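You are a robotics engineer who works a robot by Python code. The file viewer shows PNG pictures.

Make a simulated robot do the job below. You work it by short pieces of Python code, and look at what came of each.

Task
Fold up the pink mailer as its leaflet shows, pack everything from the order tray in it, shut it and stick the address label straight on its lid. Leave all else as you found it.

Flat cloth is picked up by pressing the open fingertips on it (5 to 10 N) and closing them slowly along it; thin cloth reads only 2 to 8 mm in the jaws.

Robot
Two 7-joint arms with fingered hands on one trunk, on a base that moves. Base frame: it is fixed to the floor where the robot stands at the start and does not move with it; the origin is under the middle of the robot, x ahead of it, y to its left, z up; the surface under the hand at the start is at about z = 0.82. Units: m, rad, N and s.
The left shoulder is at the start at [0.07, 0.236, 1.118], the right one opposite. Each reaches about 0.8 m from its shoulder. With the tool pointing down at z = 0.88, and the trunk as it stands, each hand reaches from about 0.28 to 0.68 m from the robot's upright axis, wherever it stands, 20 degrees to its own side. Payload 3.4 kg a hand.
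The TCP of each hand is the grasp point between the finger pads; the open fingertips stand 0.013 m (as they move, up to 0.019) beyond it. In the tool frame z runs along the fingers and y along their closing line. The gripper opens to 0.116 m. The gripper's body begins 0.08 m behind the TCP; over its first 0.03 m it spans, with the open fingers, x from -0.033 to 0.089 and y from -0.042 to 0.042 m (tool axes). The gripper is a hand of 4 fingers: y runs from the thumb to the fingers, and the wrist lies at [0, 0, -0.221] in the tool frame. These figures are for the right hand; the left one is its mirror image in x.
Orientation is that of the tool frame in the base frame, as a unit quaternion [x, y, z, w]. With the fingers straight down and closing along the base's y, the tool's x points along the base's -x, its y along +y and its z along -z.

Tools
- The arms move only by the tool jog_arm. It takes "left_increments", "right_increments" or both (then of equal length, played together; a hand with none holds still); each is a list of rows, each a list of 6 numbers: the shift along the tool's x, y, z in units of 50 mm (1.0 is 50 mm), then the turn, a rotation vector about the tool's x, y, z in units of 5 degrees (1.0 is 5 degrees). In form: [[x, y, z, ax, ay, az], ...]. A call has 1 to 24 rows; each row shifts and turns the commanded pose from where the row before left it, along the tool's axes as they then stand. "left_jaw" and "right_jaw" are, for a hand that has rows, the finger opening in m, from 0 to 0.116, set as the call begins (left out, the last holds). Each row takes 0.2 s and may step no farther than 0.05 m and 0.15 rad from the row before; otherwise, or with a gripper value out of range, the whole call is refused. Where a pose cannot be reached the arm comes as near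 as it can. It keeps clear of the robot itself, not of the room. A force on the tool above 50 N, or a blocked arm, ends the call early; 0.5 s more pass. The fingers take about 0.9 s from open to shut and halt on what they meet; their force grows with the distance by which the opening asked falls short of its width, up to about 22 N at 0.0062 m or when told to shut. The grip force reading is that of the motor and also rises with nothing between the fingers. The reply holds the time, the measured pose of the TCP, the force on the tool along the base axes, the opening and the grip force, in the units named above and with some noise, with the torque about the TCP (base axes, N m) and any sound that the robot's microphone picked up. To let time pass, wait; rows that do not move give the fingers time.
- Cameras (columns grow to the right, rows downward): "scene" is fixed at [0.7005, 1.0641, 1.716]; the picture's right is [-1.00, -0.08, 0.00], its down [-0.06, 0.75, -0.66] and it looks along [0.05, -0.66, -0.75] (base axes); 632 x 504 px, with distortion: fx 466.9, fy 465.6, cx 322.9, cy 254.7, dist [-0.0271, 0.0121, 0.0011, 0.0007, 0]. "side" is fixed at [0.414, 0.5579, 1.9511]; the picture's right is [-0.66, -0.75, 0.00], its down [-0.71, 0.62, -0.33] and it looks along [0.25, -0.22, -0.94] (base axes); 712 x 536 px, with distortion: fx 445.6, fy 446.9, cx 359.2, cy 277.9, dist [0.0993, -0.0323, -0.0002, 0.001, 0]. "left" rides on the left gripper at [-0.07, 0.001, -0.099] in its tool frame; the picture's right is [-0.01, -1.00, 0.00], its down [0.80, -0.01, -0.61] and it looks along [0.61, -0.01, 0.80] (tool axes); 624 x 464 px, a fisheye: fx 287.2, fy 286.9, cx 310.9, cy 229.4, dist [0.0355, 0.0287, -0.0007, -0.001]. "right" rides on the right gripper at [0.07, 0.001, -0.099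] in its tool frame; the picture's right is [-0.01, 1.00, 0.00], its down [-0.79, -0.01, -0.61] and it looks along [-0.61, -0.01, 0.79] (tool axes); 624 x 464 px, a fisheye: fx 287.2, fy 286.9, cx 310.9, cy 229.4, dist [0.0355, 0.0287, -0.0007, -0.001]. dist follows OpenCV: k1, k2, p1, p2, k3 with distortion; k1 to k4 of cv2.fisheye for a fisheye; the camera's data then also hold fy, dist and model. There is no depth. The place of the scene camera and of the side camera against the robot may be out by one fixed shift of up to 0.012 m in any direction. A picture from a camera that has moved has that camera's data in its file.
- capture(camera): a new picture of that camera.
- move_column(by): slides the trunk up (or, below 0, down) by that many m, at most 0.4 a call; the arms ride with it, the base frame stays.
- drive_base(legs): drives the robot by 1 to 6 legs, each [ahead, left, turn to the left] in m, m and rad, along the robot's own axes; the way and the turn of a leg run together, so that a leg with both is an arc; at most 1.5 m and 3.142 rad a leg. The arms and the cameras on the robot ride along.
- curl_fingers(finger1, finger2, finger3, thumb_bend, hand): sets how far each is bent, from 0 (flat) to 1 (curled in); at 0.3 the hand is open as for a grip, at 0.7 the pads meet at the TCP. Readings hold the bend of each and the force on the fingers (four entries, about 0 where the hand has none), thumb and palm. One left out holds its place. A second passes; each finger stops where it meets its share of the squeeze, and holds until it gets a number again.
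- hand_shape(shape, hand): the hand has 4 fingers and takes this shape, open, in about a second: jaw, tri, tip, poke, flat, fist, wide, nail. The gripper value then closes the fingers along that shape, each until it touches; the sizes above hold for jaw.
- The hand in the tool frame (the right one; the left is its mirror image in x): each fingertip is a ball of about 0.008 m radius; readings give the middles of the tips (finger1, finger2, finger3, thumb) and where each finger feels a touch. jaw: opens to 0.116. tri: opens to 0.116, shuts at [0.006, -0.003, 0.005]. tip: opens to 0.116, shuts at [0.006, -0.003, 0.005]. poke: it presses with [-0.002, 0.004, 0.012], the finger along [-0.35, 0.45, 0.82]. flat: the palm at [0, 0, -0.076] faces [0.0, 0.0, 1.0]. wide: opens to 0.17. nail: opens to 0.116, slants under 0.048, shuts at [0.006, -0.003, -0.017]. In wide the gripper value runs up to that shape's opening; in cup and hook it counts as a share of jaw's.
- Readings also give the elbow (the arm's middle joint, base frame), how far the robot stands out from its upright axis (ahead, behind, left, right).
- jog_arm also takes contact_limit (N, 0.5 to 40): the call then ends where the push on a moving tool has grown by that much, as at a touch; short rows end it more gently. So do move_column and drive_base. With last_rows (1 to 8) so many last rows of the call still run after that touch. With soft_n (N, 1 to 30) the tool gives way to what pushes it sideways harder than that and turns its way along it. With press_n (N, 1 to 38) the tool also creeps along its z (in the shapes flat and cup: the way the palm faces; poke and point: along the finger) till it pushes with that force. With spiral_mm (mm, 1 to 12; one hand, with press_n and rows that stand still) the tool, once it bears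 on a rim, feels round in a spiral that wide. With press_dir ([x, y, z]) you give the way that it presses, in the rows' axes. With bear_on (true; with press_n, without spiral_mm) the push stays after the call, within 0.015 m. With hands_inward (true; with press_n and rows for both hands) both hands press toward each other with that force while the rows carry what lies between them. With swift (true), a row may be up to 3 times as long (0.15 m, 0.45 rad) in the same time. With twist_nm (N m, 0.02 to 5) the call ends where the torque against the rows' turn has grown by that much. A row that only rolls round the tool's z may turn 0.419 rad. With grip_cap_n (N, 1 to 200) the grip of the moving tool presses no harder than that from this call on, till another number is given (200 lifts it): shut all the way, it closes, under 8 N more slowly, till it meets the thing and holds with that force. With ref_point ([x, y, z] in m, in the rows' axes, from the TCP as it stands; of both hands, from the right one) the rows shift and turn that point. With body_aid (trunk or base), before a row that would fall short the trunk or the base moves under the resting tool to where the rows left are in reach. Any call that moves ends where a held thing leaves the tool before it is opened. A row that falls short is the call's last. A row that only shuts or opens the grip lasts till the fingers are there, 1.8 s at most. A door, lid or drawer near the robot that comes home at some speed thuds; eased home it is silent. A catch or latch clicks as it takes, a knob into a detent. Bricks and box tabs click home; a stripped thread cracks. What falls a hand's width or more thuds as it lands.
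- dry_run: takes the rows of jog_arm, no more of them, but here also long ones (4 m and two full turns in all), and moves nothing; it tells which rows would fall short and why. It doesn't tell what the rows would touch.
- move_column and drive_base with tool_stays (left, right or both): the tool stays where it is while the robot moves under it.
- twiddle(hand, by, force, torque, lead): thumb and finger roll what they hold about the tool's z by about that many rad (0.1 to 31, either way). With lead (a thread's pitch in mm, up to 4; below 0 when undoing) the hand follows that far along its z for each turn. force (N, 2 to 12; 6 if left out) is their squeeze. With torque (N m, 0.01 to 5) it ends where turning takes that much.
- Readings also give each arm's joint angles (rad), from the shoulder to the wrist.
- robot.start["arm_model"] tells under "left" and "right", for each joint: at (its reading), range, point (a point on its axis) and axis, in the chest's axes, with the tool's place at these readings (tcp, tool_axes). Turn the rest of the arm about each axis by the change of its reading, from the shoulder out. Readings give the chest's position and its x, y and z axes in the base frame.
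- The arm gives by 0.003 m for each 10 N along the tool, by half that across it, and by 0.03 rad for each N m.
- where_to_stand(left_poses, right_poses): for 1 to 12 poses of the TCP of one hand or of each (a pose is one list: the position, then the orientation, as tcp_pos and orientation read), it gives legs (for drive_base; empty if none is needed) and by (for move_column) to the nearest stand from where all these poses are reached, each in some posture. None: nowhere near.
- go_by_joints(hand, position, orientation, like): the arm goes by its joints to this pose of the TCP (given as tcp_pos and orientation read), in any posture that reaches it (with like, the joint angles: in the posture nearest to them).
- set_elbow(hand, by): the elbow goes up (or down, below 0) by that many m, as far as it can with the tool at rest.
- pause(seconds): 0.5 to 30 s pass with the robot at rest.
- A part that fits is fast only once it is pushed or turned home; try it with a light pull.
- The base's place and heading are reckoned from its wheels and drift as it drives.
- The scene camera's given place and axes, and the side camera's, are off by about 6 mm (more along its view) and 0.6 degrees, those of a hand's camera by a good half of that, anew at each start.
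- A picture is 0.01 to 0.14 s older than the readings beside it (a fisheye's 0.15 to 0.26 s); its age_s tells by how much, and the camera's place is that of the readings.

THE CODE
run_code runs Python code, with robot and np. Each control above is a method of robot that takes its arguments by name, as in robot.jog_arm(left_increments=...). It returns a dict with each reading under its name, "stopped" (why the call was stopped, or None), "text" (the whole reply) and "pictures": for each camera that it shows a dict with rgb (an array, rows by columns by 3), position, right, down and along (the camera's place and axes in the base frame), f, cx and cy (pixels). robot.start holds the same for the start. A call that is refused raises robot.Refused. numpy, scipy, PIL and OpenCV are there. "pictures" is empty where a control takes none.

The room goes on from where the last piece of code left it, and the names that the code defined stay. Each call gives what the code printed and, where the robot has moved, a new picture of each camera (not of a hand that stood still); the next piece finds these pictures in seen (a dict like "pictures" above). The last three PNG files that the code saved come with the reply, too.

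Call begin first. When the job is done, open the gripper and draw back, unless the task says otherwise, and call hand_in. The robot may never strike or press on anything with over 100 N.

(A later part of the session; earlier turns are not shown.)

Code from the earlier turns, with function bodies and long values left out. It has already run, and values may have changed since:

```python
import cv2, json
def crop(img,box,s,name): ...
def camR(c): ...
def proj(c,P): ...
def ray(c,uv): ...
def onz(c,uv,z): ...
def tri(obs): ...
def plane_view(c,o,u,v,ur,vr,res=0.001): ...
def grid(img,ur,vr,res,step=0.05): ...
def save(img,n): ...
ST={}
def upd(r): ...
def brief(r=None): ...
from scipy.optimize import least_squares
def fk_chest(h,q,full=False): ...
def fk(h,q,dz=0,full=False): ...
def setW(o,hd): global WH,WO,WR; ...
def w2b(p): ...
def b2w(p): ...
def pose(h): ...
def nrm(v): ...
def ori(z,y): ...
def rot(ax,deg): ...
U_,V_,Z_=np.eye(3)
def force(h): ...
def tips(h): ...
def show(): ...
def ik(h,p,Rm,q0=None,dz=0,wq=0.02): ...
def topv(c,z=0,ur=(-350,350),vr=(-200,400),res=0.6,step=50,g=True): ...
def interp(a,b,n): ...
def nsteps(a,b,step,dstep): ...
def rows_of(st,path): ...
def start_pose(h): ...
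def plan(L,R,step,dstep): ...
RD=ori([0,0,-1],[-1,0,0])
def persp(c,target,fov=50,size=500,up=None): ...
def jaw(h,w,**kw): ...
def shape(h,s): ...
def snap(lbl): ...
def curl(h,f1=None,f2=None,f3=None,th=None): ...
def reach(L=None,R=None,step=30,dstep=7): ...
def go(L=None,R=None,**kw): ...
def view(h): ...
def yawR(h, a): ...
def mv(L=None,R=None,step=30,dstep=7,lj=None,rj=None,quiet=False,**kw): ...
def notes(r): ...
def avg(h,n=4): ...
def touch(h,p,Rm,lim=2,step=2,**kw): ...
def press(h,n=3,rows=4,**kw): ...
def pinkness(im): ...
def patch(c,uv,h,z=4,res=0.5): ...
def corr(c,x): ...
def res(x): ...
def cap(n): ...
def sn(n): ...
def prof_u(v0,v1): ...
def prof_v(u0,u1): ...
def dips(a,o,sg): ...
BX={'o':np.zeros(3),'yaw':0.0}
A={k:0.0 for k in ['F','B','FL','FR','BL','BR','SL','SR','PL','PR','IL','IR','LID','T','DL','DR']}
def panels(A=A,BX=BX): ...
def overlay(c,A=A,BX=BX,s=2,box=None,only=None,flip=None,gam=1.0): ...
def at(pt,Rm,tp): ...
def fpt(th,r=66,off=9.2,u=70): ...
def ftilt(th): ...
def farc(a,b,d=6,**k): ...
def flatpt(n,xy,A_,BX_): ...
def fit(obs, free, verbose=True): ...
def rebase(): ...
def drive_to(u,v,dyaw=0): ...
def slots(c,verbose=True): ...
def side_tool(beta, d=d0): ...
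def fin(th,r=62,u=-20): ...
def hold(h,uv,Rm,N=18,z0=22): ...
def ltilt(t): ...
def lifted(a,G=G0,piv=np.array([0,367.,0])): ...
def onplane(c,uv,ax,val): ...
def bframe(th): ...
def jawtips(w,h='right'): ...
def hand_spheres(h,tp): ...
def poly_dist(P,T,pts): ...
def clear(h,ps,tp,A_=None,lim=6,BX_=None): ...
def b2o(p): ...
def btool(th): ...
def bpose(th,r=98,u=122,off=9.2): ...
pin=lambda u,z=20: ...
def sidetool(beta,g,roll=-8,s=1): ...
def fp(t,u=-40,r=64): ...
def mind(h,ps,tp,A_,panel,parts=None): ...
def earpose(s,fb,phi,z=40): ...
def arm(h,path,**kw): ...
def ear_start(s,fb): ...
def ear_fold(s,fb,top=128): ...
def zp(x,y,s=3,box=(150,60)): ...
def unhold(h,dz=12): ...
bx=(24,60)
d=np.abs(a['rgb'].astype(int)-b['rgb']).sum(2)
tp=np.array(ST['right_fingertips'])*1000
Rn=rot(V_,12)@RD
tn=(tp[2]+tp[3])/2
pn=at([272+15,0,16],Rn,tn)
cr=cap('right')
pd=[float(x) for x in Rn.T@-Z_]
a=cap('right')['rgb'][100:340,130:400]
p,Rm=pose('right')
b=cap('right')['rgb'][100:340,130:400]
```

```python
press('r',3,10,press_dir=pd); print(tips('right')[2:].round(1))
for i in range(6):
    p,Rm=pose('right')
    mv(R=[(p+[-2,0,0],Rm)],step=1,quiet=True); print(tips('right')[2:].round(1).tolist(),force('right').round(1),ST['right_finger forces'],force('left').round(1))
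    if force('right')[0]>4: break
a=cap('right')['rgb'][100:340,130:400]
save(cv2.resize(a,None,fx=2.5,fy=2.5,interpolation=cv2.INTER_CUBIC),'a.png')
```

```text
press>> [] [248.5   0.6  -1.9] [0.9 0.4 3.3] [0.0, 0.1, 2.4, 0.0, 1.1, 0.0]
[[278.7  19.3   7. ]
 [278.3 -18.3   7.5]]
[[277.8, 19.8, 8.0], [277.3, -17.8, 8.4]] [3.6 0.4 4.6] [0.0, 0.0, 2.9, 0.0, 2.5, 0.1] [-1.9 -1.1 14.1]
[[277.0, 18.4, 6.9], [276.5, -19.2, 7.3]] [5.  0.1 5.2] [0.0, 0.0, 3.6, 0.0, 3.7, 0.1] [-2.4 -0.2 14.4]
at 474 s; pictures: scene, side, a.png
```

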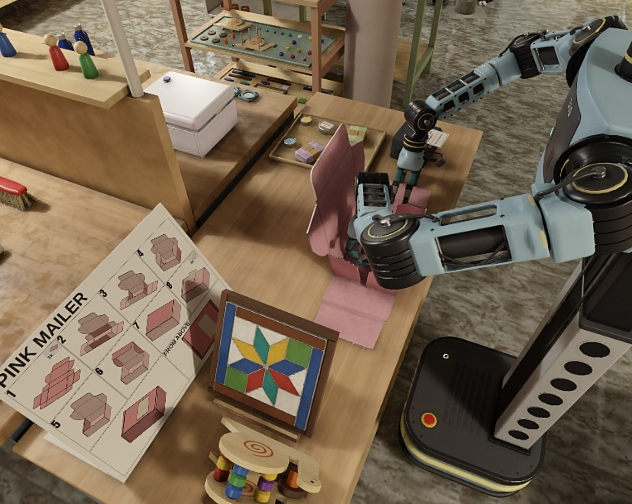

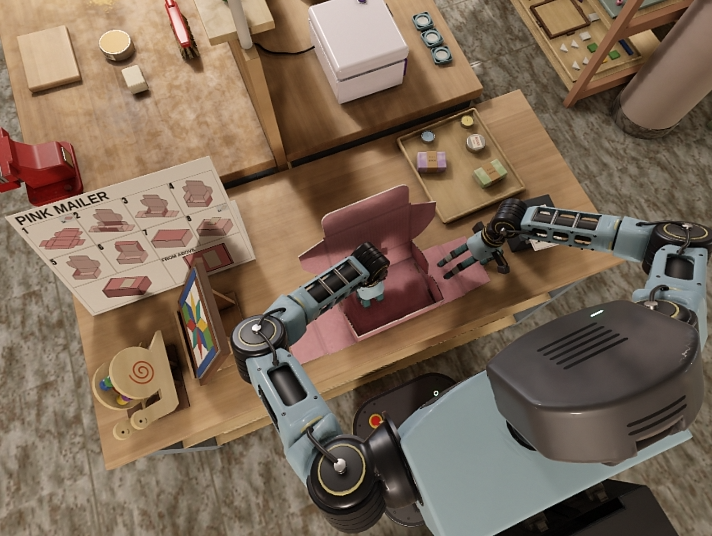

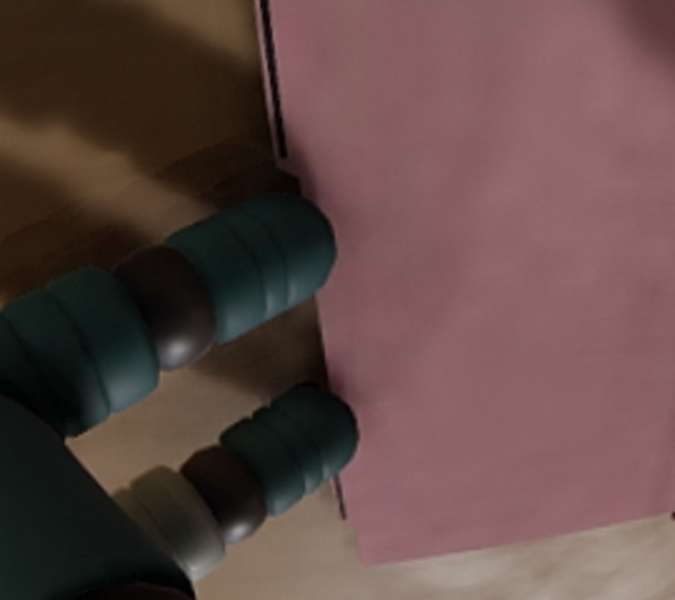

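```python
p,Rm=pose('right')
mv(R=[(p+[-0.3,0,6],Rm),(p+[-1,0,14],Rm),(p+[-2.5,0,24],Rm)],step=2); print(tips('right')[2:].round(1).tolist())
upd(robot.pause(seconds=0.5)); cr=cap('right'); print(force('right'))
save(cv2.resize(cr['rgb'][0:340,130:500],None,fx=2,fy=2,interpolation=cv2.INTER_CUBIC),'a.png')
```

```text
r p [242.4  -0.9  20.3] err [-1.9 -0.6 -1.6] 0.3deg F [5.6 1.4 1. ] w 93.7 ff [0.0, 0.1, 1.5, 0.0, 3.6, 0.0] q [ 0.68  1.05 -1.25  1.78 -1.92  1.08  2.24]
[[273.0, 17.8, 28.4], [272.5, -19.7, 27.9]]
[5.188  1.5015 0.7   ]
at 478 s; pictures: scene, right, side, a.png
```

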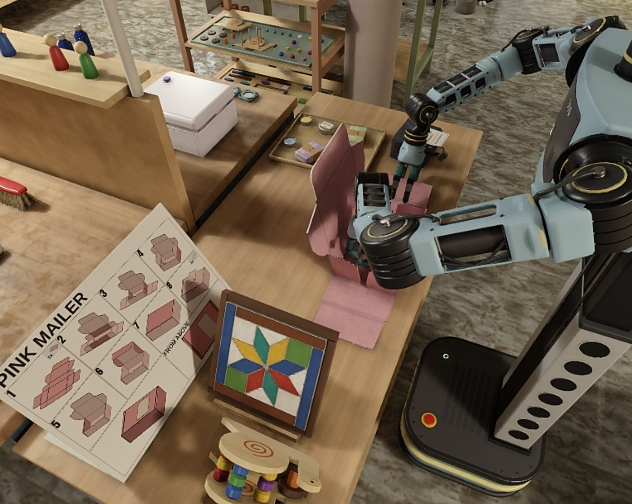

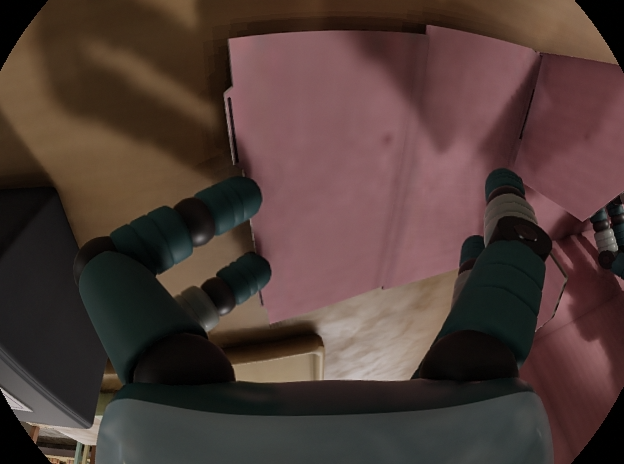

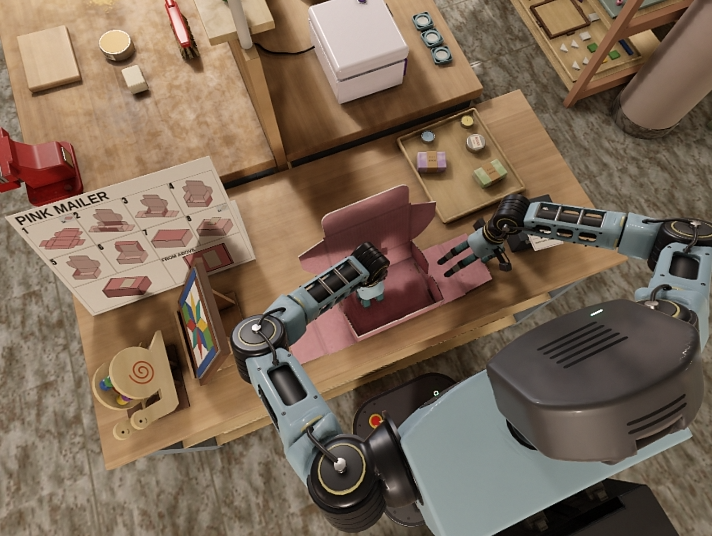

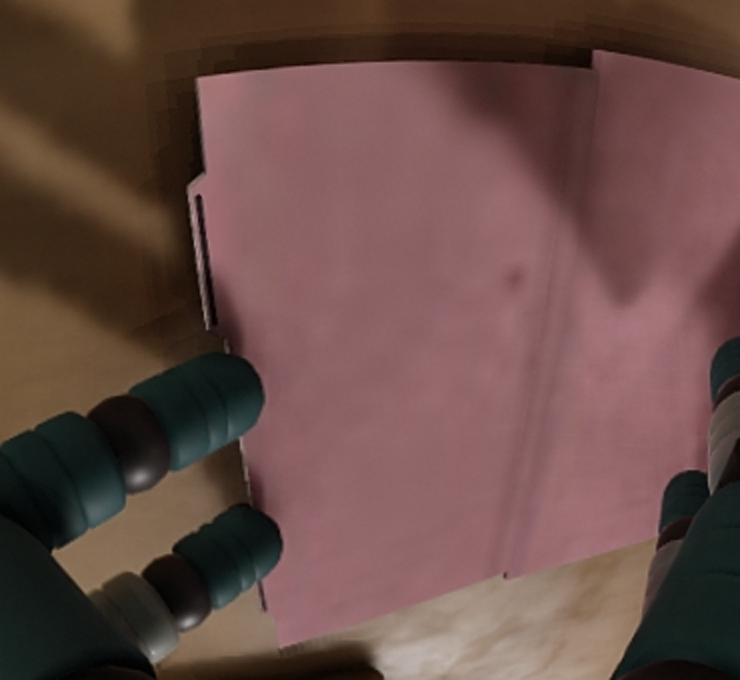

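```python
def hook_arc(h,s,th0,th1,rad,tn,tilt0=12,Rb=None,fr=3.0,dth=6):
    th=th0
    while th<th1:
        th=min(th+dth,th1); t=np.radians(th); er=np.array([s*np.cos(t),0,np.sin(t)]); n=np.array([-s*np.sin(t),0,np.cos(t)])
        Rm=rot(V_,s*np.interp(th,[8,70],[tilt0,-8]))@Rb
        rel=np.interp(th,[8,70],[5.5,-1])
        arm(h,[at(np.array([s*118,0,1.1])+rad*er+rel*n,Rm,tn)],step=5,quiet=True)
        upd(robot.pause(seconds=0.5)); f=force(h); frad=f@er
        print(round(th),round(rad,1),'Frad %.1f Fn %.1f'%(frad,f@n),ST[h+'_finger forces'])
        if sum(ST[h+'_finger forces'])<0.5: print('lost'); return th
        rad+=np.clip((frad-fr)*0.6,-1.5,1.5)
    return th
tp=np.array(ST['right_fingertips'])*1000; tn=(tp[2]+tp[3])/2
t_=tips('right')[2:].mean(0); rad=np.hypot(t_[0]-118,t_[2]-1.1); print(rad)
hook_arc('right',1,8,50,rad,tn,Rb=RD)
cr=cap('right'); A['SR']=45; save(overlay(cr,s=1.6,gam=0.8),'a.png')
```

```text
157.16847086890417
14 157.2 Frad 2.3 Fn -0.1 [0.0, 0.0, 0.9, 0.0, 2.2, 0.0]
  >> stopped in row 3 (right hand): the held thing left the tool; the commanded pose is now the measured one
STOP stopped in row 3 (right hand): the held thing left the tool; the commanded pose is now the measured one
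20 156.8 Frad 0.9 Fn -0.5 [0.0, 0.0, 0.0, 0.0, 0.0, 0.0]
lost
at 481 s; pictures: scene, right, side, a.png
```

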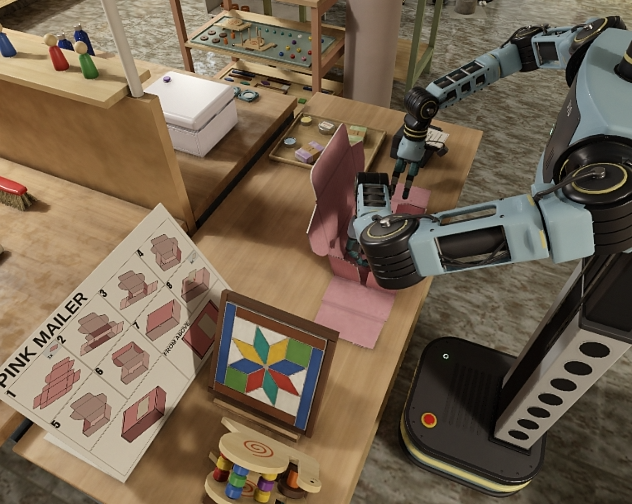

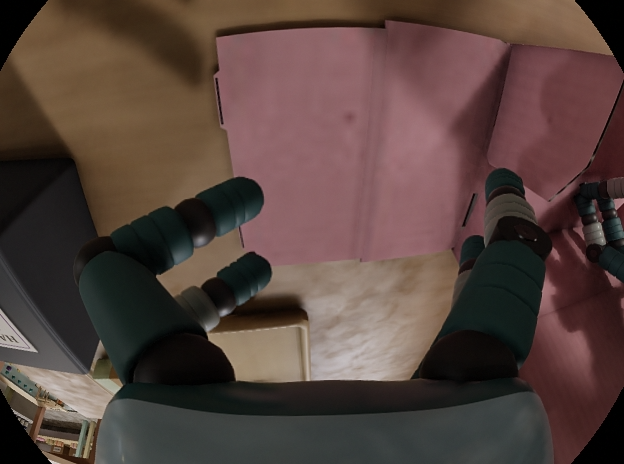

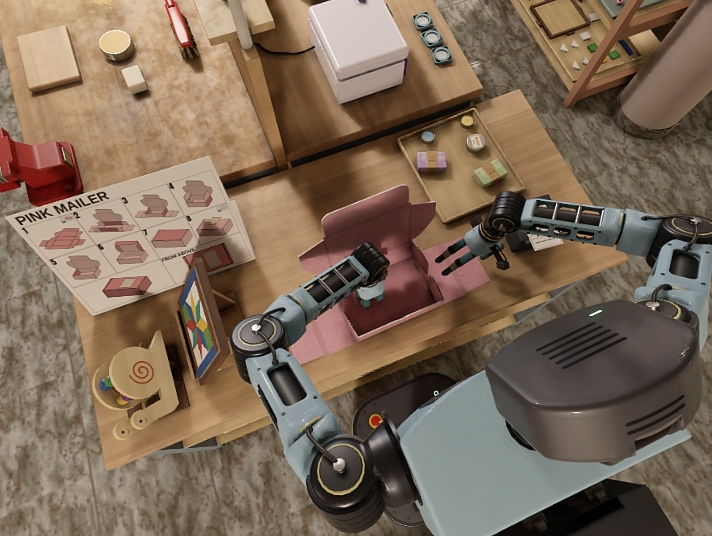

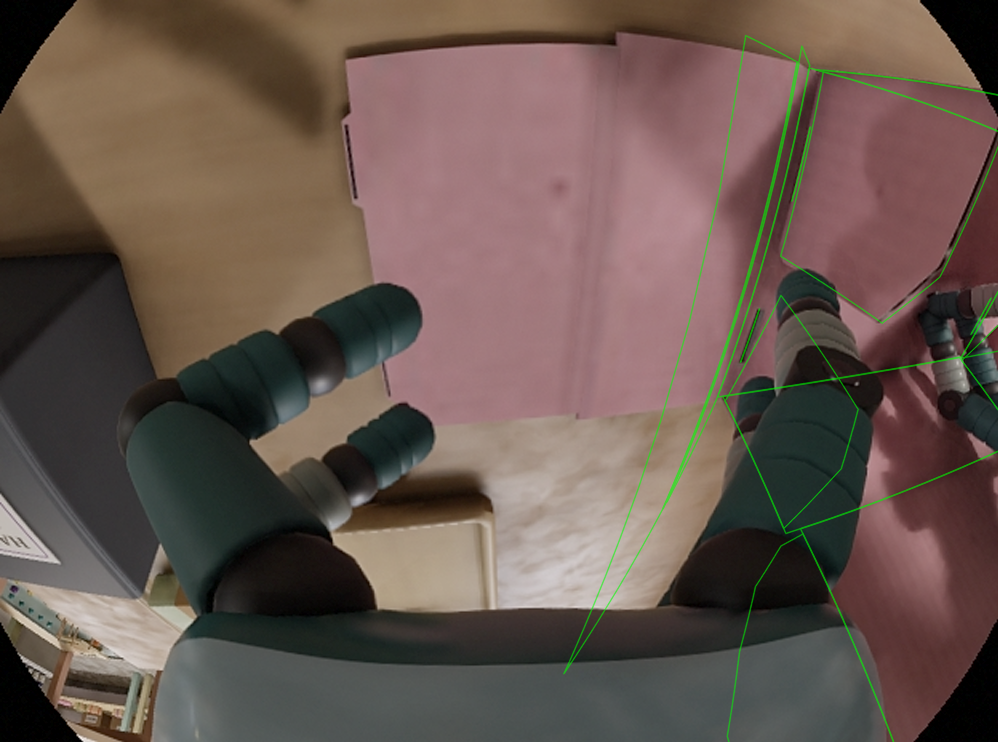

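```python
A['SR']=3
go(R=[at([315,0,30],rot(V_,30)@RD,tn)],step=10) if not clear('r',at([315,0,30],rot(V_,30)@RD,tn),tp,lim=8) else print(clear('r',at([315,0,30],rot(V_,30)@RD,tn),tp,lim=8))
upd(robot.pause(seconds=0.5)); cr2=cap('right')
save(np.hstack([overlay(cr,s=3,box=(170,0,520,290),gam=0.8)[:, :800],overlay(cr2,s=3,box=(170,0,520,290),gam=0.8)[:,:800]]),'a.png')
```

```text
{'f3dist-disp': -5, 'f3prox-disp': -11, 'thdist-disp': -4, 'thprox-disp': -11, 'palm-disp': -3, 'thprox-label': 7, 'palm-label': 5}
at 481 s; pictures: scene, side, a.png
```

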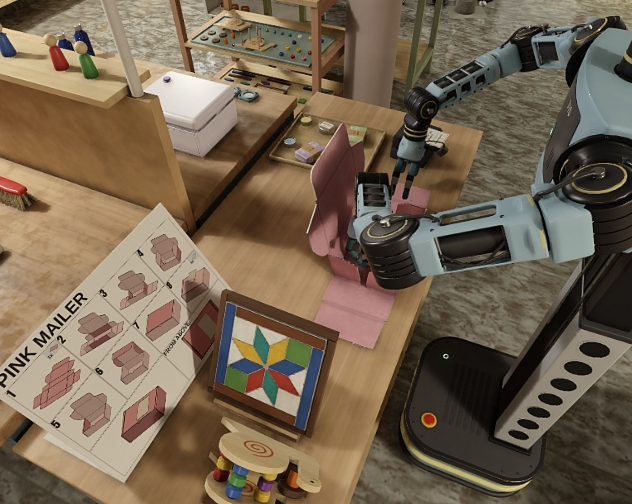

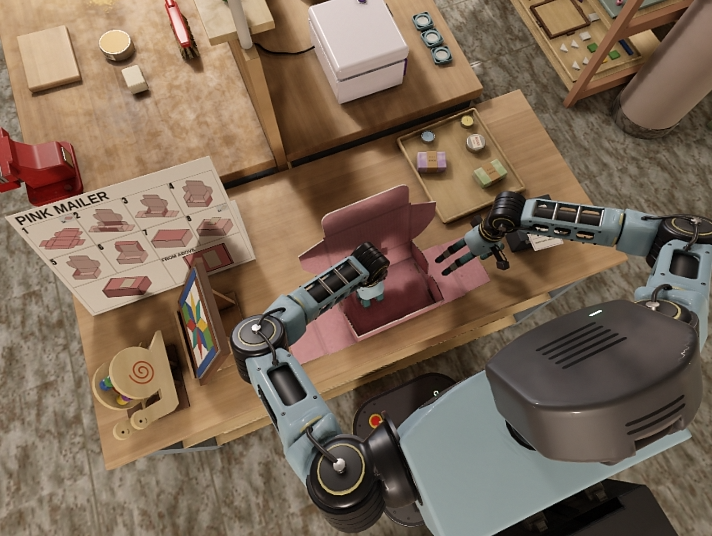

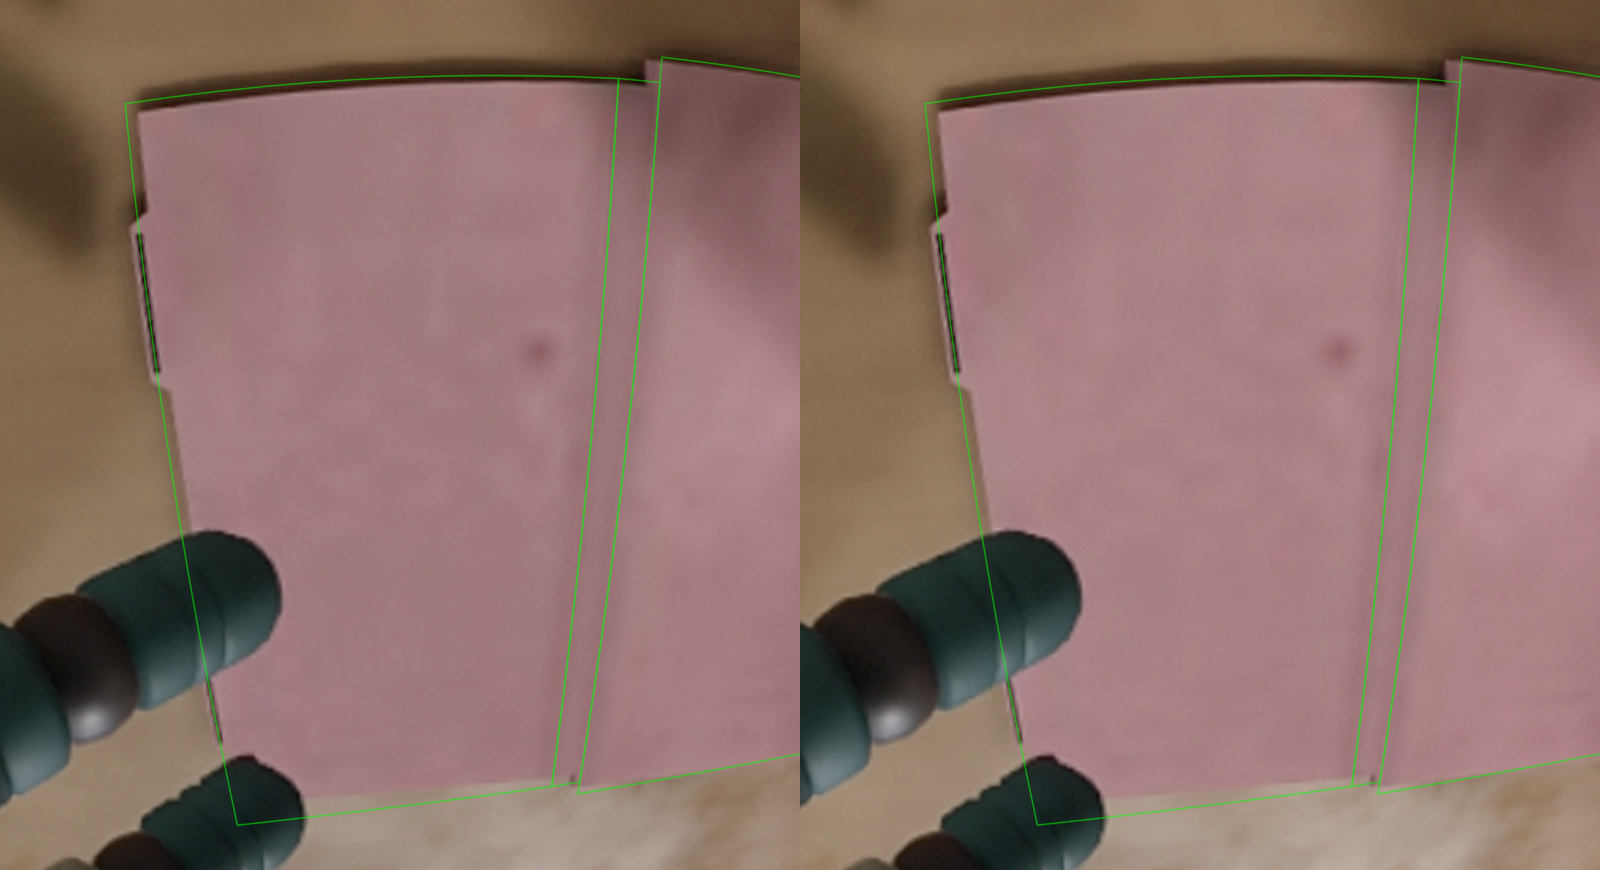

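```python
A['SR']=0
def hook_in(h,s,Rn,tn):
    pd=[float(x) for x in Rn.T@-Z_]
    arm(h,[at([s*284,0,35],Rn,tn),at([s*283,0,11],Rn,tn)],step=8,quiet=True)
    press(h,2.5,10,press_dir=pd)
    for i in range(9):
        p,Rm=pose(h); arm(h,[(p+[-s*2,0,-0.1],Rm)],step=1,quiet=True); f=force(h)
        print(tips(h)[2:].mean(0).round(1),f.round(1),ST[h+'_finger forces'])
        if s*f[0]>4.5 and s*tips(h)[2:,0].mean()<279: break
def small_arc(h,s,a1=50):
    p0,Rm=pose(h); t0=tips(h)[2:].mean(0); R_=75.
    path=[(p0+[-s*(R_*(1-np.cos(np.radians(a)))+np.interp(a,[0,20,50],[0,1.5,2])),0,R_*np.sin(np.radians(a))+np.interp(a,[0,10],[0,1.5])],Rm) for a in np.linspace(0,a1,11)[1:]]
    arm(h,path,step=3.5); print(tips(h)[2:].mean(0).round(1))
hook_in('right',1,Rn,tn); small_arc('right',1,45)
upd(robot.pause(seconds=0.5)); cr=cap('right'); A['PR']=A['IR']=22; save(overlay(cr,s=1.6,gam=0.8),'a.png')
```

```text
press>> [] [251.6   0.2  -2.5] [0.8 0.2 3.1] [0.0, 0.1, 2.4, 0.0, 1.2, 0.1]
[279.6  -0.    7.7] [1.1 0.1 4.4] [0.1, 0.0, 2.6, 0.1, 1.5, 0.0]
[279.2  -0.4   8.1] [ 1.5 -1.   4.6] [0.0, 0.0, 2.6, 0.0, 1.6, 0.0]
[276.4  -1.3   8.1] [ 2.2 -0.4  3.7] [0.1, 0.0, 2.7, 0.0, 1.8, 0.1]
  >> stopped in row 3 (right hand): the held thing left the tool; the commanded pose is now the measured one
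STOP stopped in row 3 (right hand): the held thing left the tool; the commanded pose is now the measured one
[277.1  -1.5   7.1] [0.7 0.1 2. ] [0.0, 0.0, 1.3, 0.1, 1.0, 0.0]
[276.8  -1.4   6.8] [ 3.5 -1.   2.9] [0.0, 0.0, 2.6, 0.0, 1.8, 0.1]
[276.8   0.1   6.7] [ 5.9 -1.9  4.8] [0.0, 0.0, 2.8, 0.0, 3.8, 0.0]
  r p [222.8   1.5  54.4] err [-0.1  1.3  1.6] 0.3deg F [6.8 1.  4.4] w 94.1 ff [0.0, 0.0, 2.8, 0.0, 5.4, 0.1] q [ 0.71  1.05 -1.21  1.87 -1.93  1.17  2.33]
[253.4   1.3  62.6]
at 496 s; pictures: scene, right, side, a.png
```

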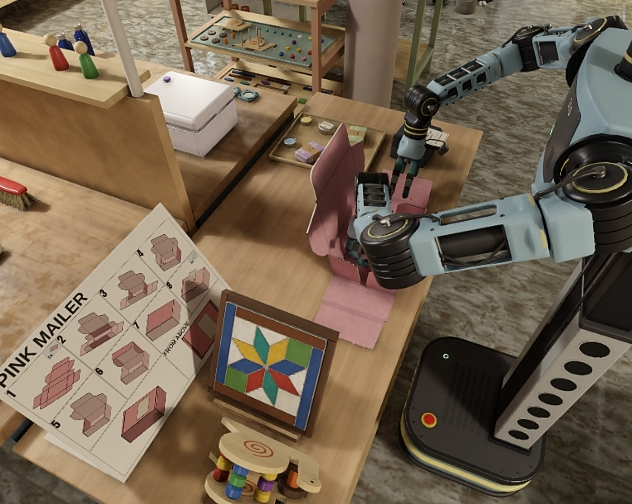

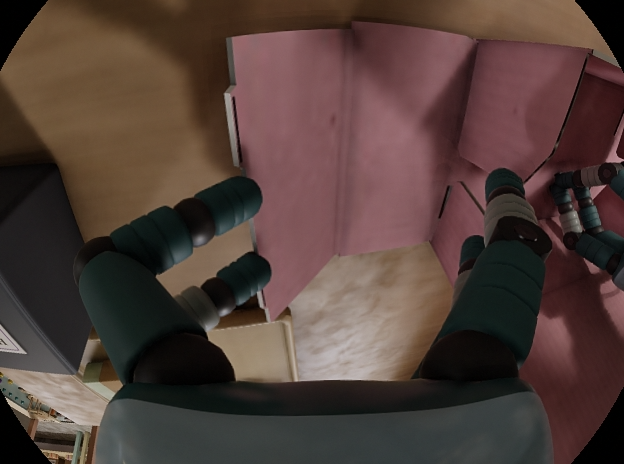

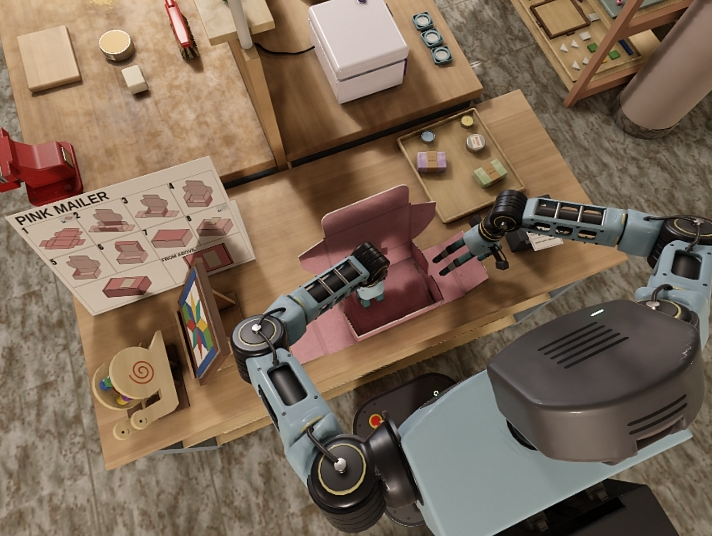

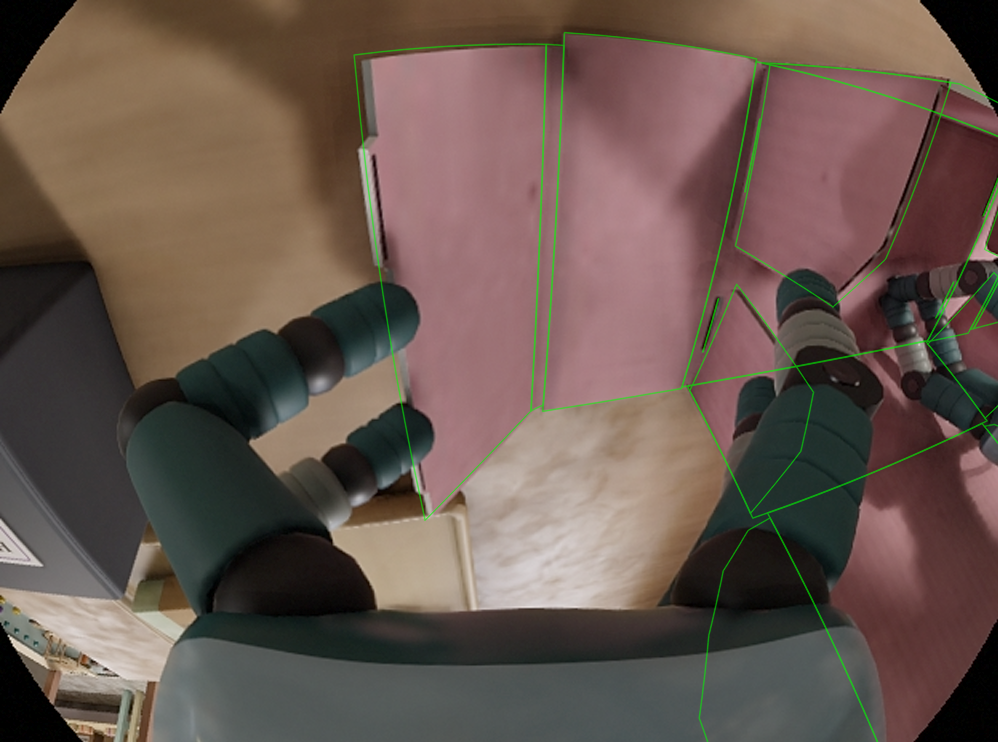

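```python
def chain(s,th,de,r=72.5):
    t=np.radians(th); d=np.radians(de); f=lambda a:np.array([s*np.cos(a),0,np.sin(a)])
    return np.array([s*118,0,1.1])+74.5*f(t)+7*f(t+d/2)+r*f(t+d)
def big_arc(h,s,th1=72,de=64):
    p0,R0=pose(h); t0=tips(h)[2:].mean(0); tn_=R0.T@(t0-p0); off=t0-chain(s,0,45); print('off',off.round(1))
    off=off+np.array([s*1.0,0,1.0])
    arm(h,[at(chain(s,0,d)+off,R0,tn_) for d in np.linspace(45,de,5)[1:]],step=4)
    for a,b in [(0,24),(24,48),(48,th1)]:
        path=[]
        for t in np.linspace(a,b,5)[1:]:
            Q=rot(V_,-s*np.interp(t,[25,75],[0,25])); path.append(at(chain(s,t,de)+Q@off,Q@R0,tn_))
        arm(h,path,step=5)
        if sum(ST[h+'_finger forces'])<0.4: print('lost at',b); break
jaw('r',44); print(ST['right_finger forces'],ST['right_fingertips'])
big_arc('right',1)
upd(robot.pause(seconds=0.5)); cr=cap('right'); A['SR']=72; A['PR']=A['IR']=32; save(overlay(cr,s=1.6,gam=0.8),'a.png')
```

```text
[0.0, 0.1, 2.9, 0.0, 5.4, 0.1] [[0.0192, 0.0463, 0.0036], [-0.019, 0.0458, 0.0042], [-0.0189, -0.0284, -0.0138], [0.0193, -0.0283, -0.0147]]
off [2.9 1.3 7.9]
  r p [201.7  -0.7  69.7] err [-1.8 -2.2 -0.9] 0.4deg F [ 0.3 -0.1  0. ] w 43.9 ff [0.0, 0.1, 0.0, 0.0, 0.1, 0.0] q [ 0.73  1.02 -1.2   1.92 -1.94  1.21  2.39]
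  r p [165.3   1.5 108.7] err [-0.4 -0.  -1.6] 0.4deg F [-0.1  0.8 -0.5] w 43.9 ff [0.0, 0.0, 0.1, 0.0, 0.0, 0.0] q [ 0.8   0.95 -1.17  2.   -1.95  1.34  2.52]
lost at 24
at 503 s; pictures: scene, right, side, a.png
```

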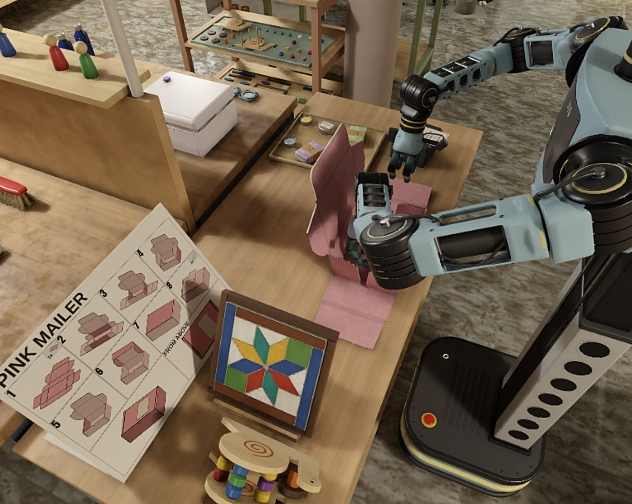

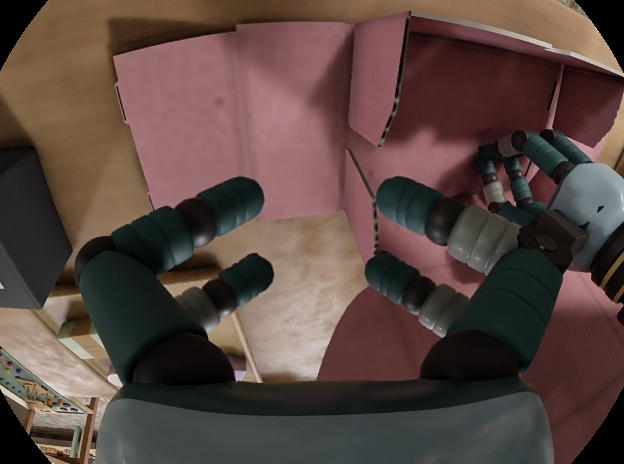

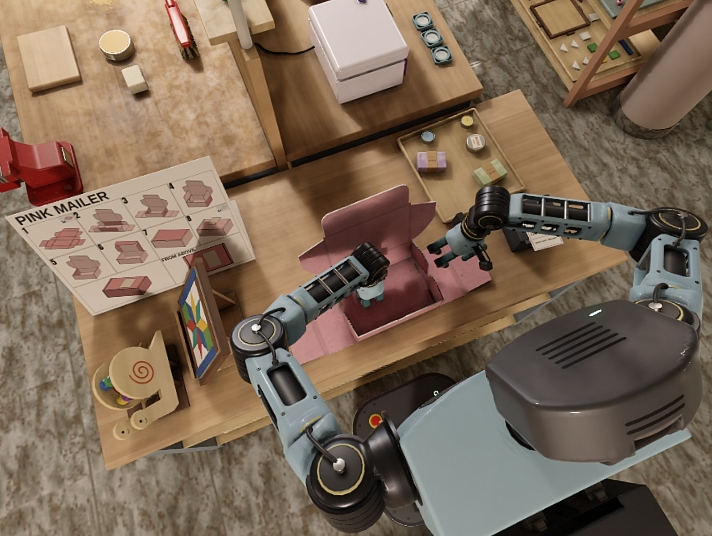

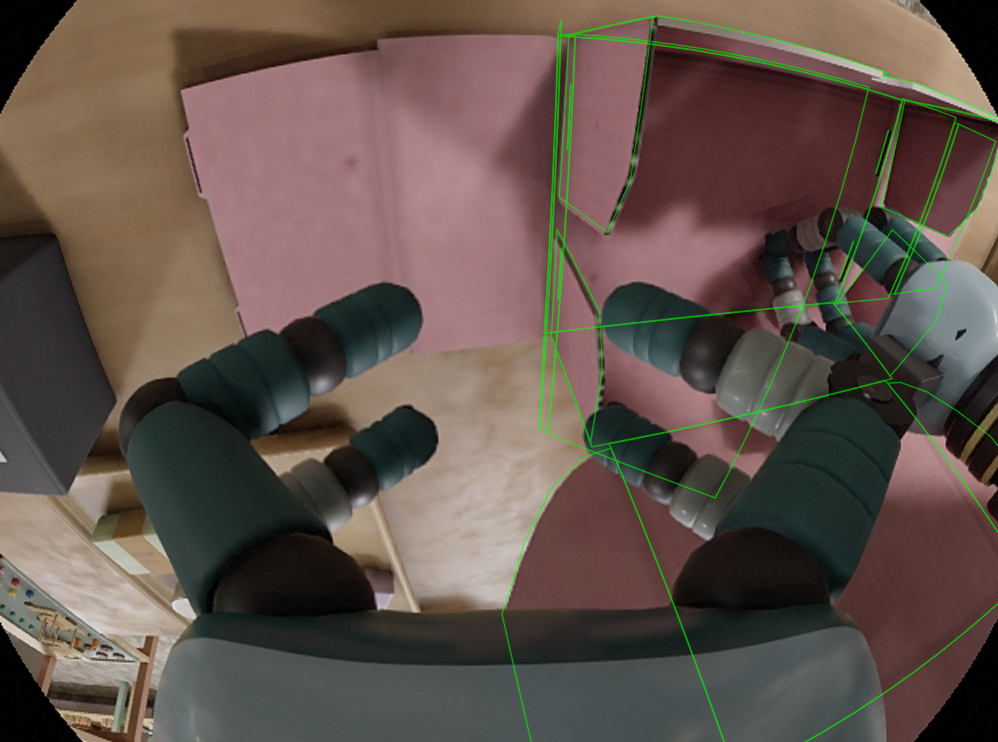

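```python
A['SR']=0;A['PR']=5;A['IR']=5
def fit2(obs,s,extra=()):
    n='R' if s>0 else 'L'
    def f(x):
        A_={**A,'S'+n:x[0],'P'+n:x[1]/2,'I'+n:x[1]/2}; P=panels(A_,BX)
        return np.concatenate([proj(c,w2b(P['T_'+k][0]@np.array([*xy,0.])+P['T_'+k][1]))-px for c,k,xy,px in obs])
    s_=least_squares(f,[A['S'+n],A['P'+n]*2]); A['S'+n]=s_.x[0]; A['P'+n]=A['I'+n]=s_.x[1]/2; print('S %.1f delta %.1f'%tuple(s_.x),np.abs(s_.fun).round(1))
fit2([(cr,'IR',(272,-70.5),(113.5,56)),(cr,'SR',(192.5,-77),(236,24.5))],1)
print(chain(1,A['SR'],2*A['PR']))
go(R=[at([290,0,70],Rn,tn),at([292,0,40],Rn,tn)],step=15)
upd(robot.pause(seconds=0.5)); cr=cap('right'); save(overlay(cr,s=1.6,gam=0.8),'a.png')
```

```text
S -4.5 delta 17.4 [0.4 3.5 0.5 1.6]
[269.9367   0.      11.8695]
  r p [262.4   0.7  33. ] err [0.8 0.7 0.8] 0.6deg F [-0.2 -0.1 -0.6] w 43.9 ff [0.0, 0.1, 0.1, 0.0, 0.0, 0.0] q [ 0.65  1.1  -1.18  1.79 -1.88  1.11  2.18]
at 506 s; pictures: scene, right, side, a.png
```

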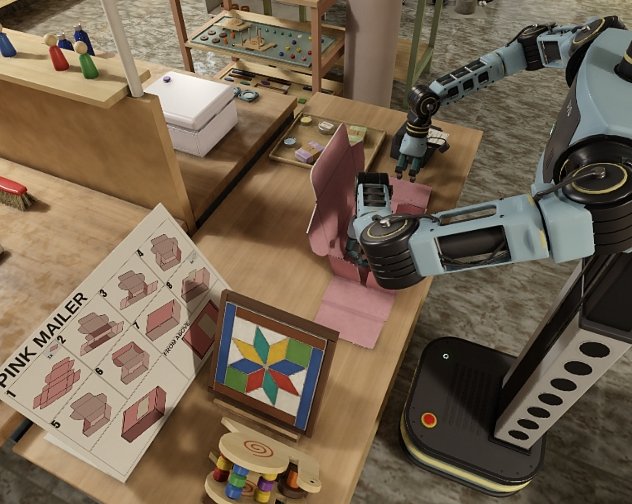

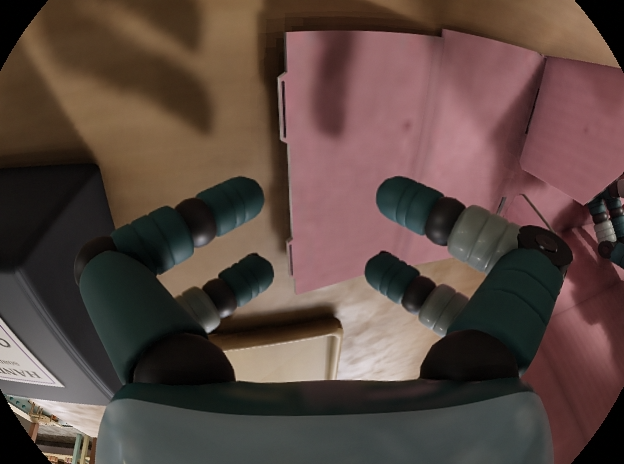

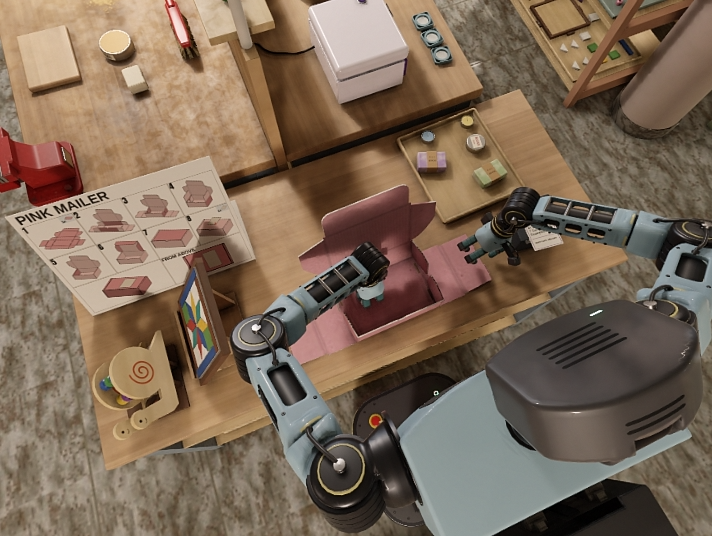

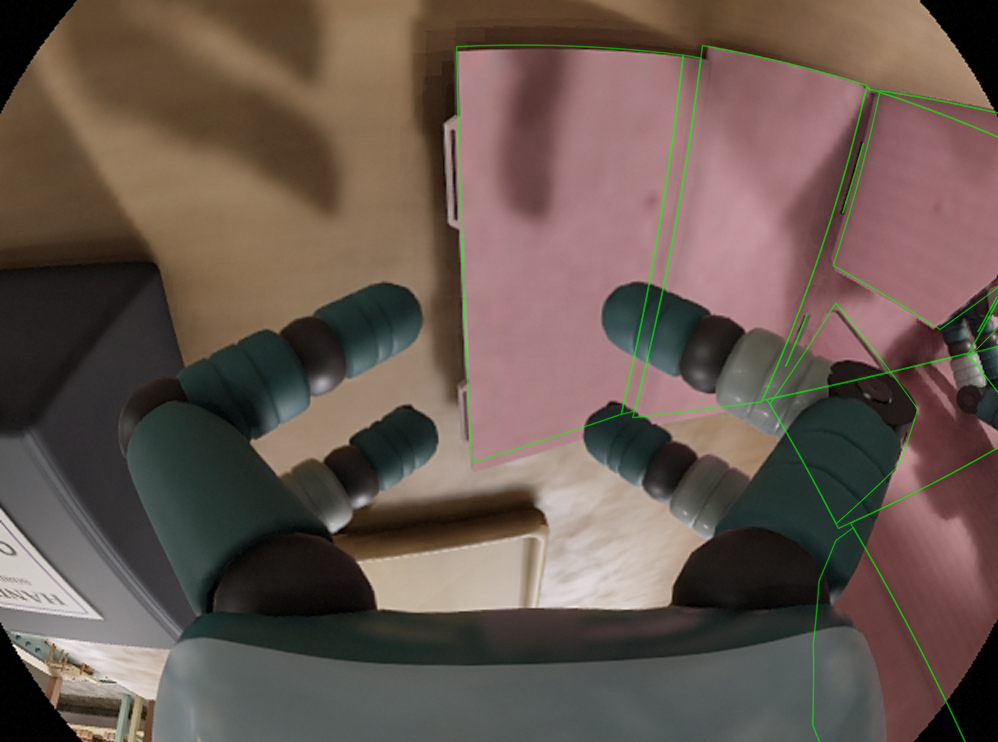

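```python
A['SR']=0;A['PR']=A['IR']=5
def under(s,th,de,r=63,off=9.2):
    a=np.radians(th+de); return chain(s,th,de,r)+off*np.array([s*np.sin(a),0,-np.cos(a)])
tp=np.array([[19,28,-14],[-19,28,-14],[-19,-28,-14],[19,-28,-14.]]); tn=np.array([0,-28,-14.])
Ru=rot(V_,26)@RD
print(clear('r',at([284,0,9],Ru,tn),tp,lim=20))
go(R=[at([284,0,25],Ru,tn),at([284,0,9.5],Ru,tn)],step=6)
mv(R=[at([276,0,9],Ru,tn),at([266,0,9.5],Ru,tn)],step=2); print(tips('right')[2:].round(1))
go(R=[at(under(1,t,d),Ru,tn) for t,d in [(0,18),(5,22),(10,26),(15,30),(20,33)]],step=5)
upd(robot.pause(seconds=0.5)); cr=cap('right'); A['SR']=20;A['PR']=A['IR']=16; save(overlay(cr,s=1.6,gam=0.8),'a.png')
```

```text
{'f1tip-IR': 16, 'f2tip-IR': 16, 'f3tip-IR': 5, 'f3dist-IR': 15, 'thtip-IR': 5, 'thdist-IR': 15, 'f3tip-table': 1, 'f3dist-table': 4, 'f3prox-table': 15, 'thtip-table': 1, 'thdist-table': 4, 'thprox-table': 15, 'f3prox-disp': 19, 'thprox-disp': 20}
  r p [253.2   0.3   9.8] err [0.5 0.3 0.6] 0.4deg F [-1.2  0.5  0.9] w 43.9 ff [0.1, 0.1, 0.0, 0.0, 0.0, 0.0] q [ 0.58  1.1  -1.17  1.62 -1.54  0.92  1.84]
  r p [233.6   1.    7.3] err [-1.1  1.  -1.9] 0.4deg F [ 1.8 -0.6 -0.4] w 44.2 ff [0.0, 0.0, 0.2, 0.0, 0.0, 0.0] q [ 0.6   1.06 -1.19  1.64 -1.6   0.92  1.92]
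[[264.2  20.6   9.3]
 [264.6 -18.4   9.6]]
  r p [210.1  -0.7  76. ] err [ 2.5 -0.7  0.8] 0.6deg F [ 0.2  0.8 -0.5] w 43.6 ff [0.0, 0.0, 0.2, 0.1, 0.7, 0.0] q [ 0.66  1.15 -1.14  1.87 -1.64  1.    2.11]
at 515 s; pictures: scene, right, side, a.png
```

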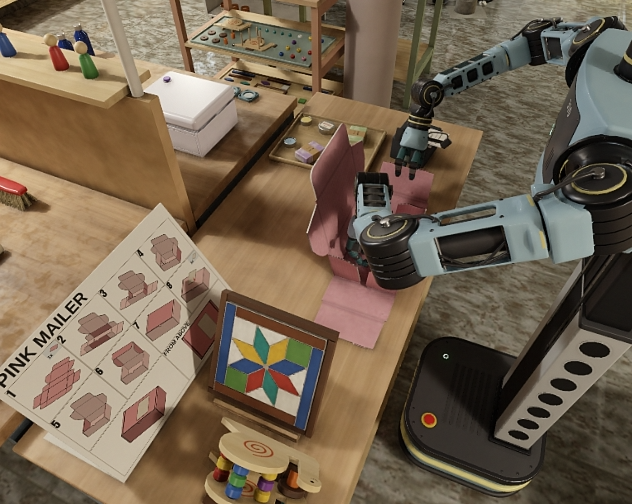

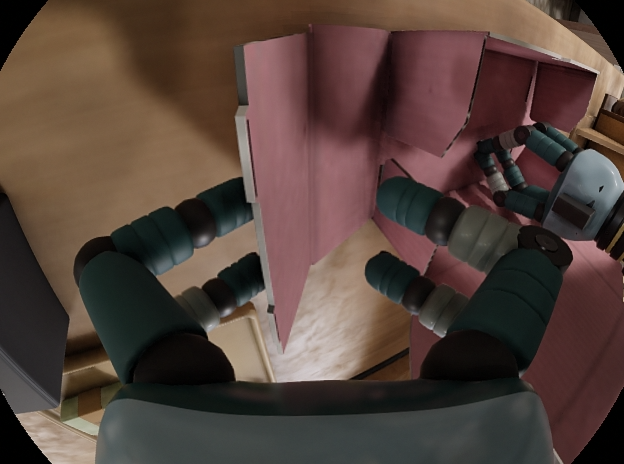

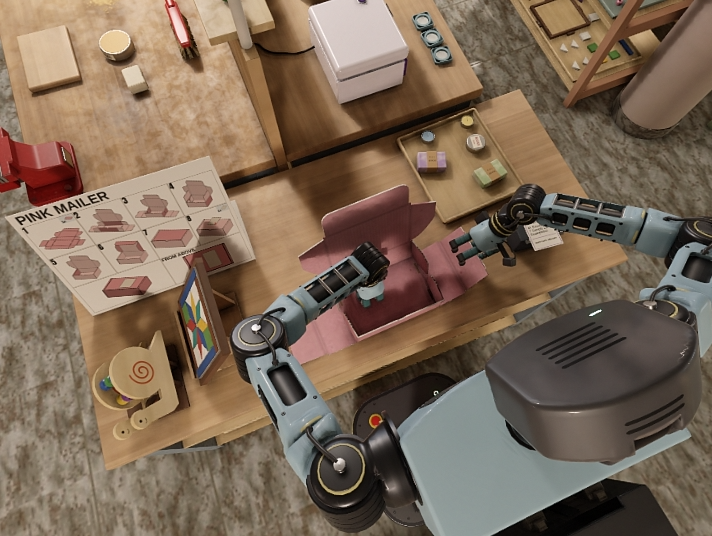

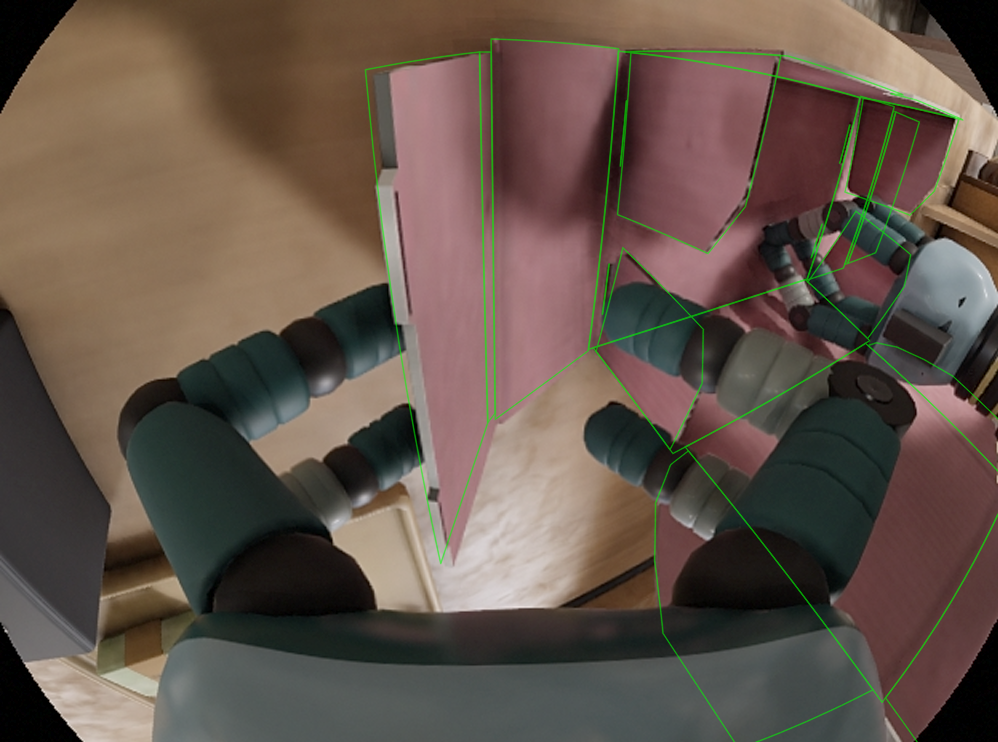

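```python
go(R=[at(under(1,t,d,r=r_),Ru,tn) for t,d,r_ in [(27,35,61),(35,38,59),(43,40,58),(51,40,58),(60,40,58),(68,40,58),(76,40,58),(83,40,58),(89,40,58)]],step=8)
upd(robot.pause(seconds=0.5)); cr=cap('right'); A['SR']=89;A['PR']=A['IR']=20; a=overlay(cr,s=1.3,gam=0.8); print(force('left'))
mv(R=[at(under(1,t,d,r=58),Ru,tn) for t,d in [(80,35),(70,28),(60,22),(50,16),(40,12)]],step=10)
upd(robot.pause(seconds=0.5)); cr=cap('right'); A['SR']=52;A['PR']=A['IR']=7; b=overlay(cr,s=1.3,gam=0.8)
save(np.hstack([a,b]),'a.png')
```

```text
r p [ 55.2   0.5 132.4] err [-1.2  0.5 -0.4] 0.5deg F [1.1 0.2 1. ] w 43.4 ff [0.0, 0.1, 1.4, 0.0, 0.0, 0.1] q [ 0.82  0.77 -1.18  1.96 -1.88  1.21  2.6 ]
[-0.6983 -0.1115 14.5   ]
  r p [192.2  -2.5  95.1] err [ 0.6 -2.5  1.3] 0.1deg F [-0.8 -0.6 -0.2] w 43.0 ff [0.1, 0.0, 0.2, 0.0, 0.0, 0.1] q [ 0.67  1.13 -1.1   1.92 -1.66  1.06  2.18]
at 526 s; pictures: scene, right, side, a.png
```

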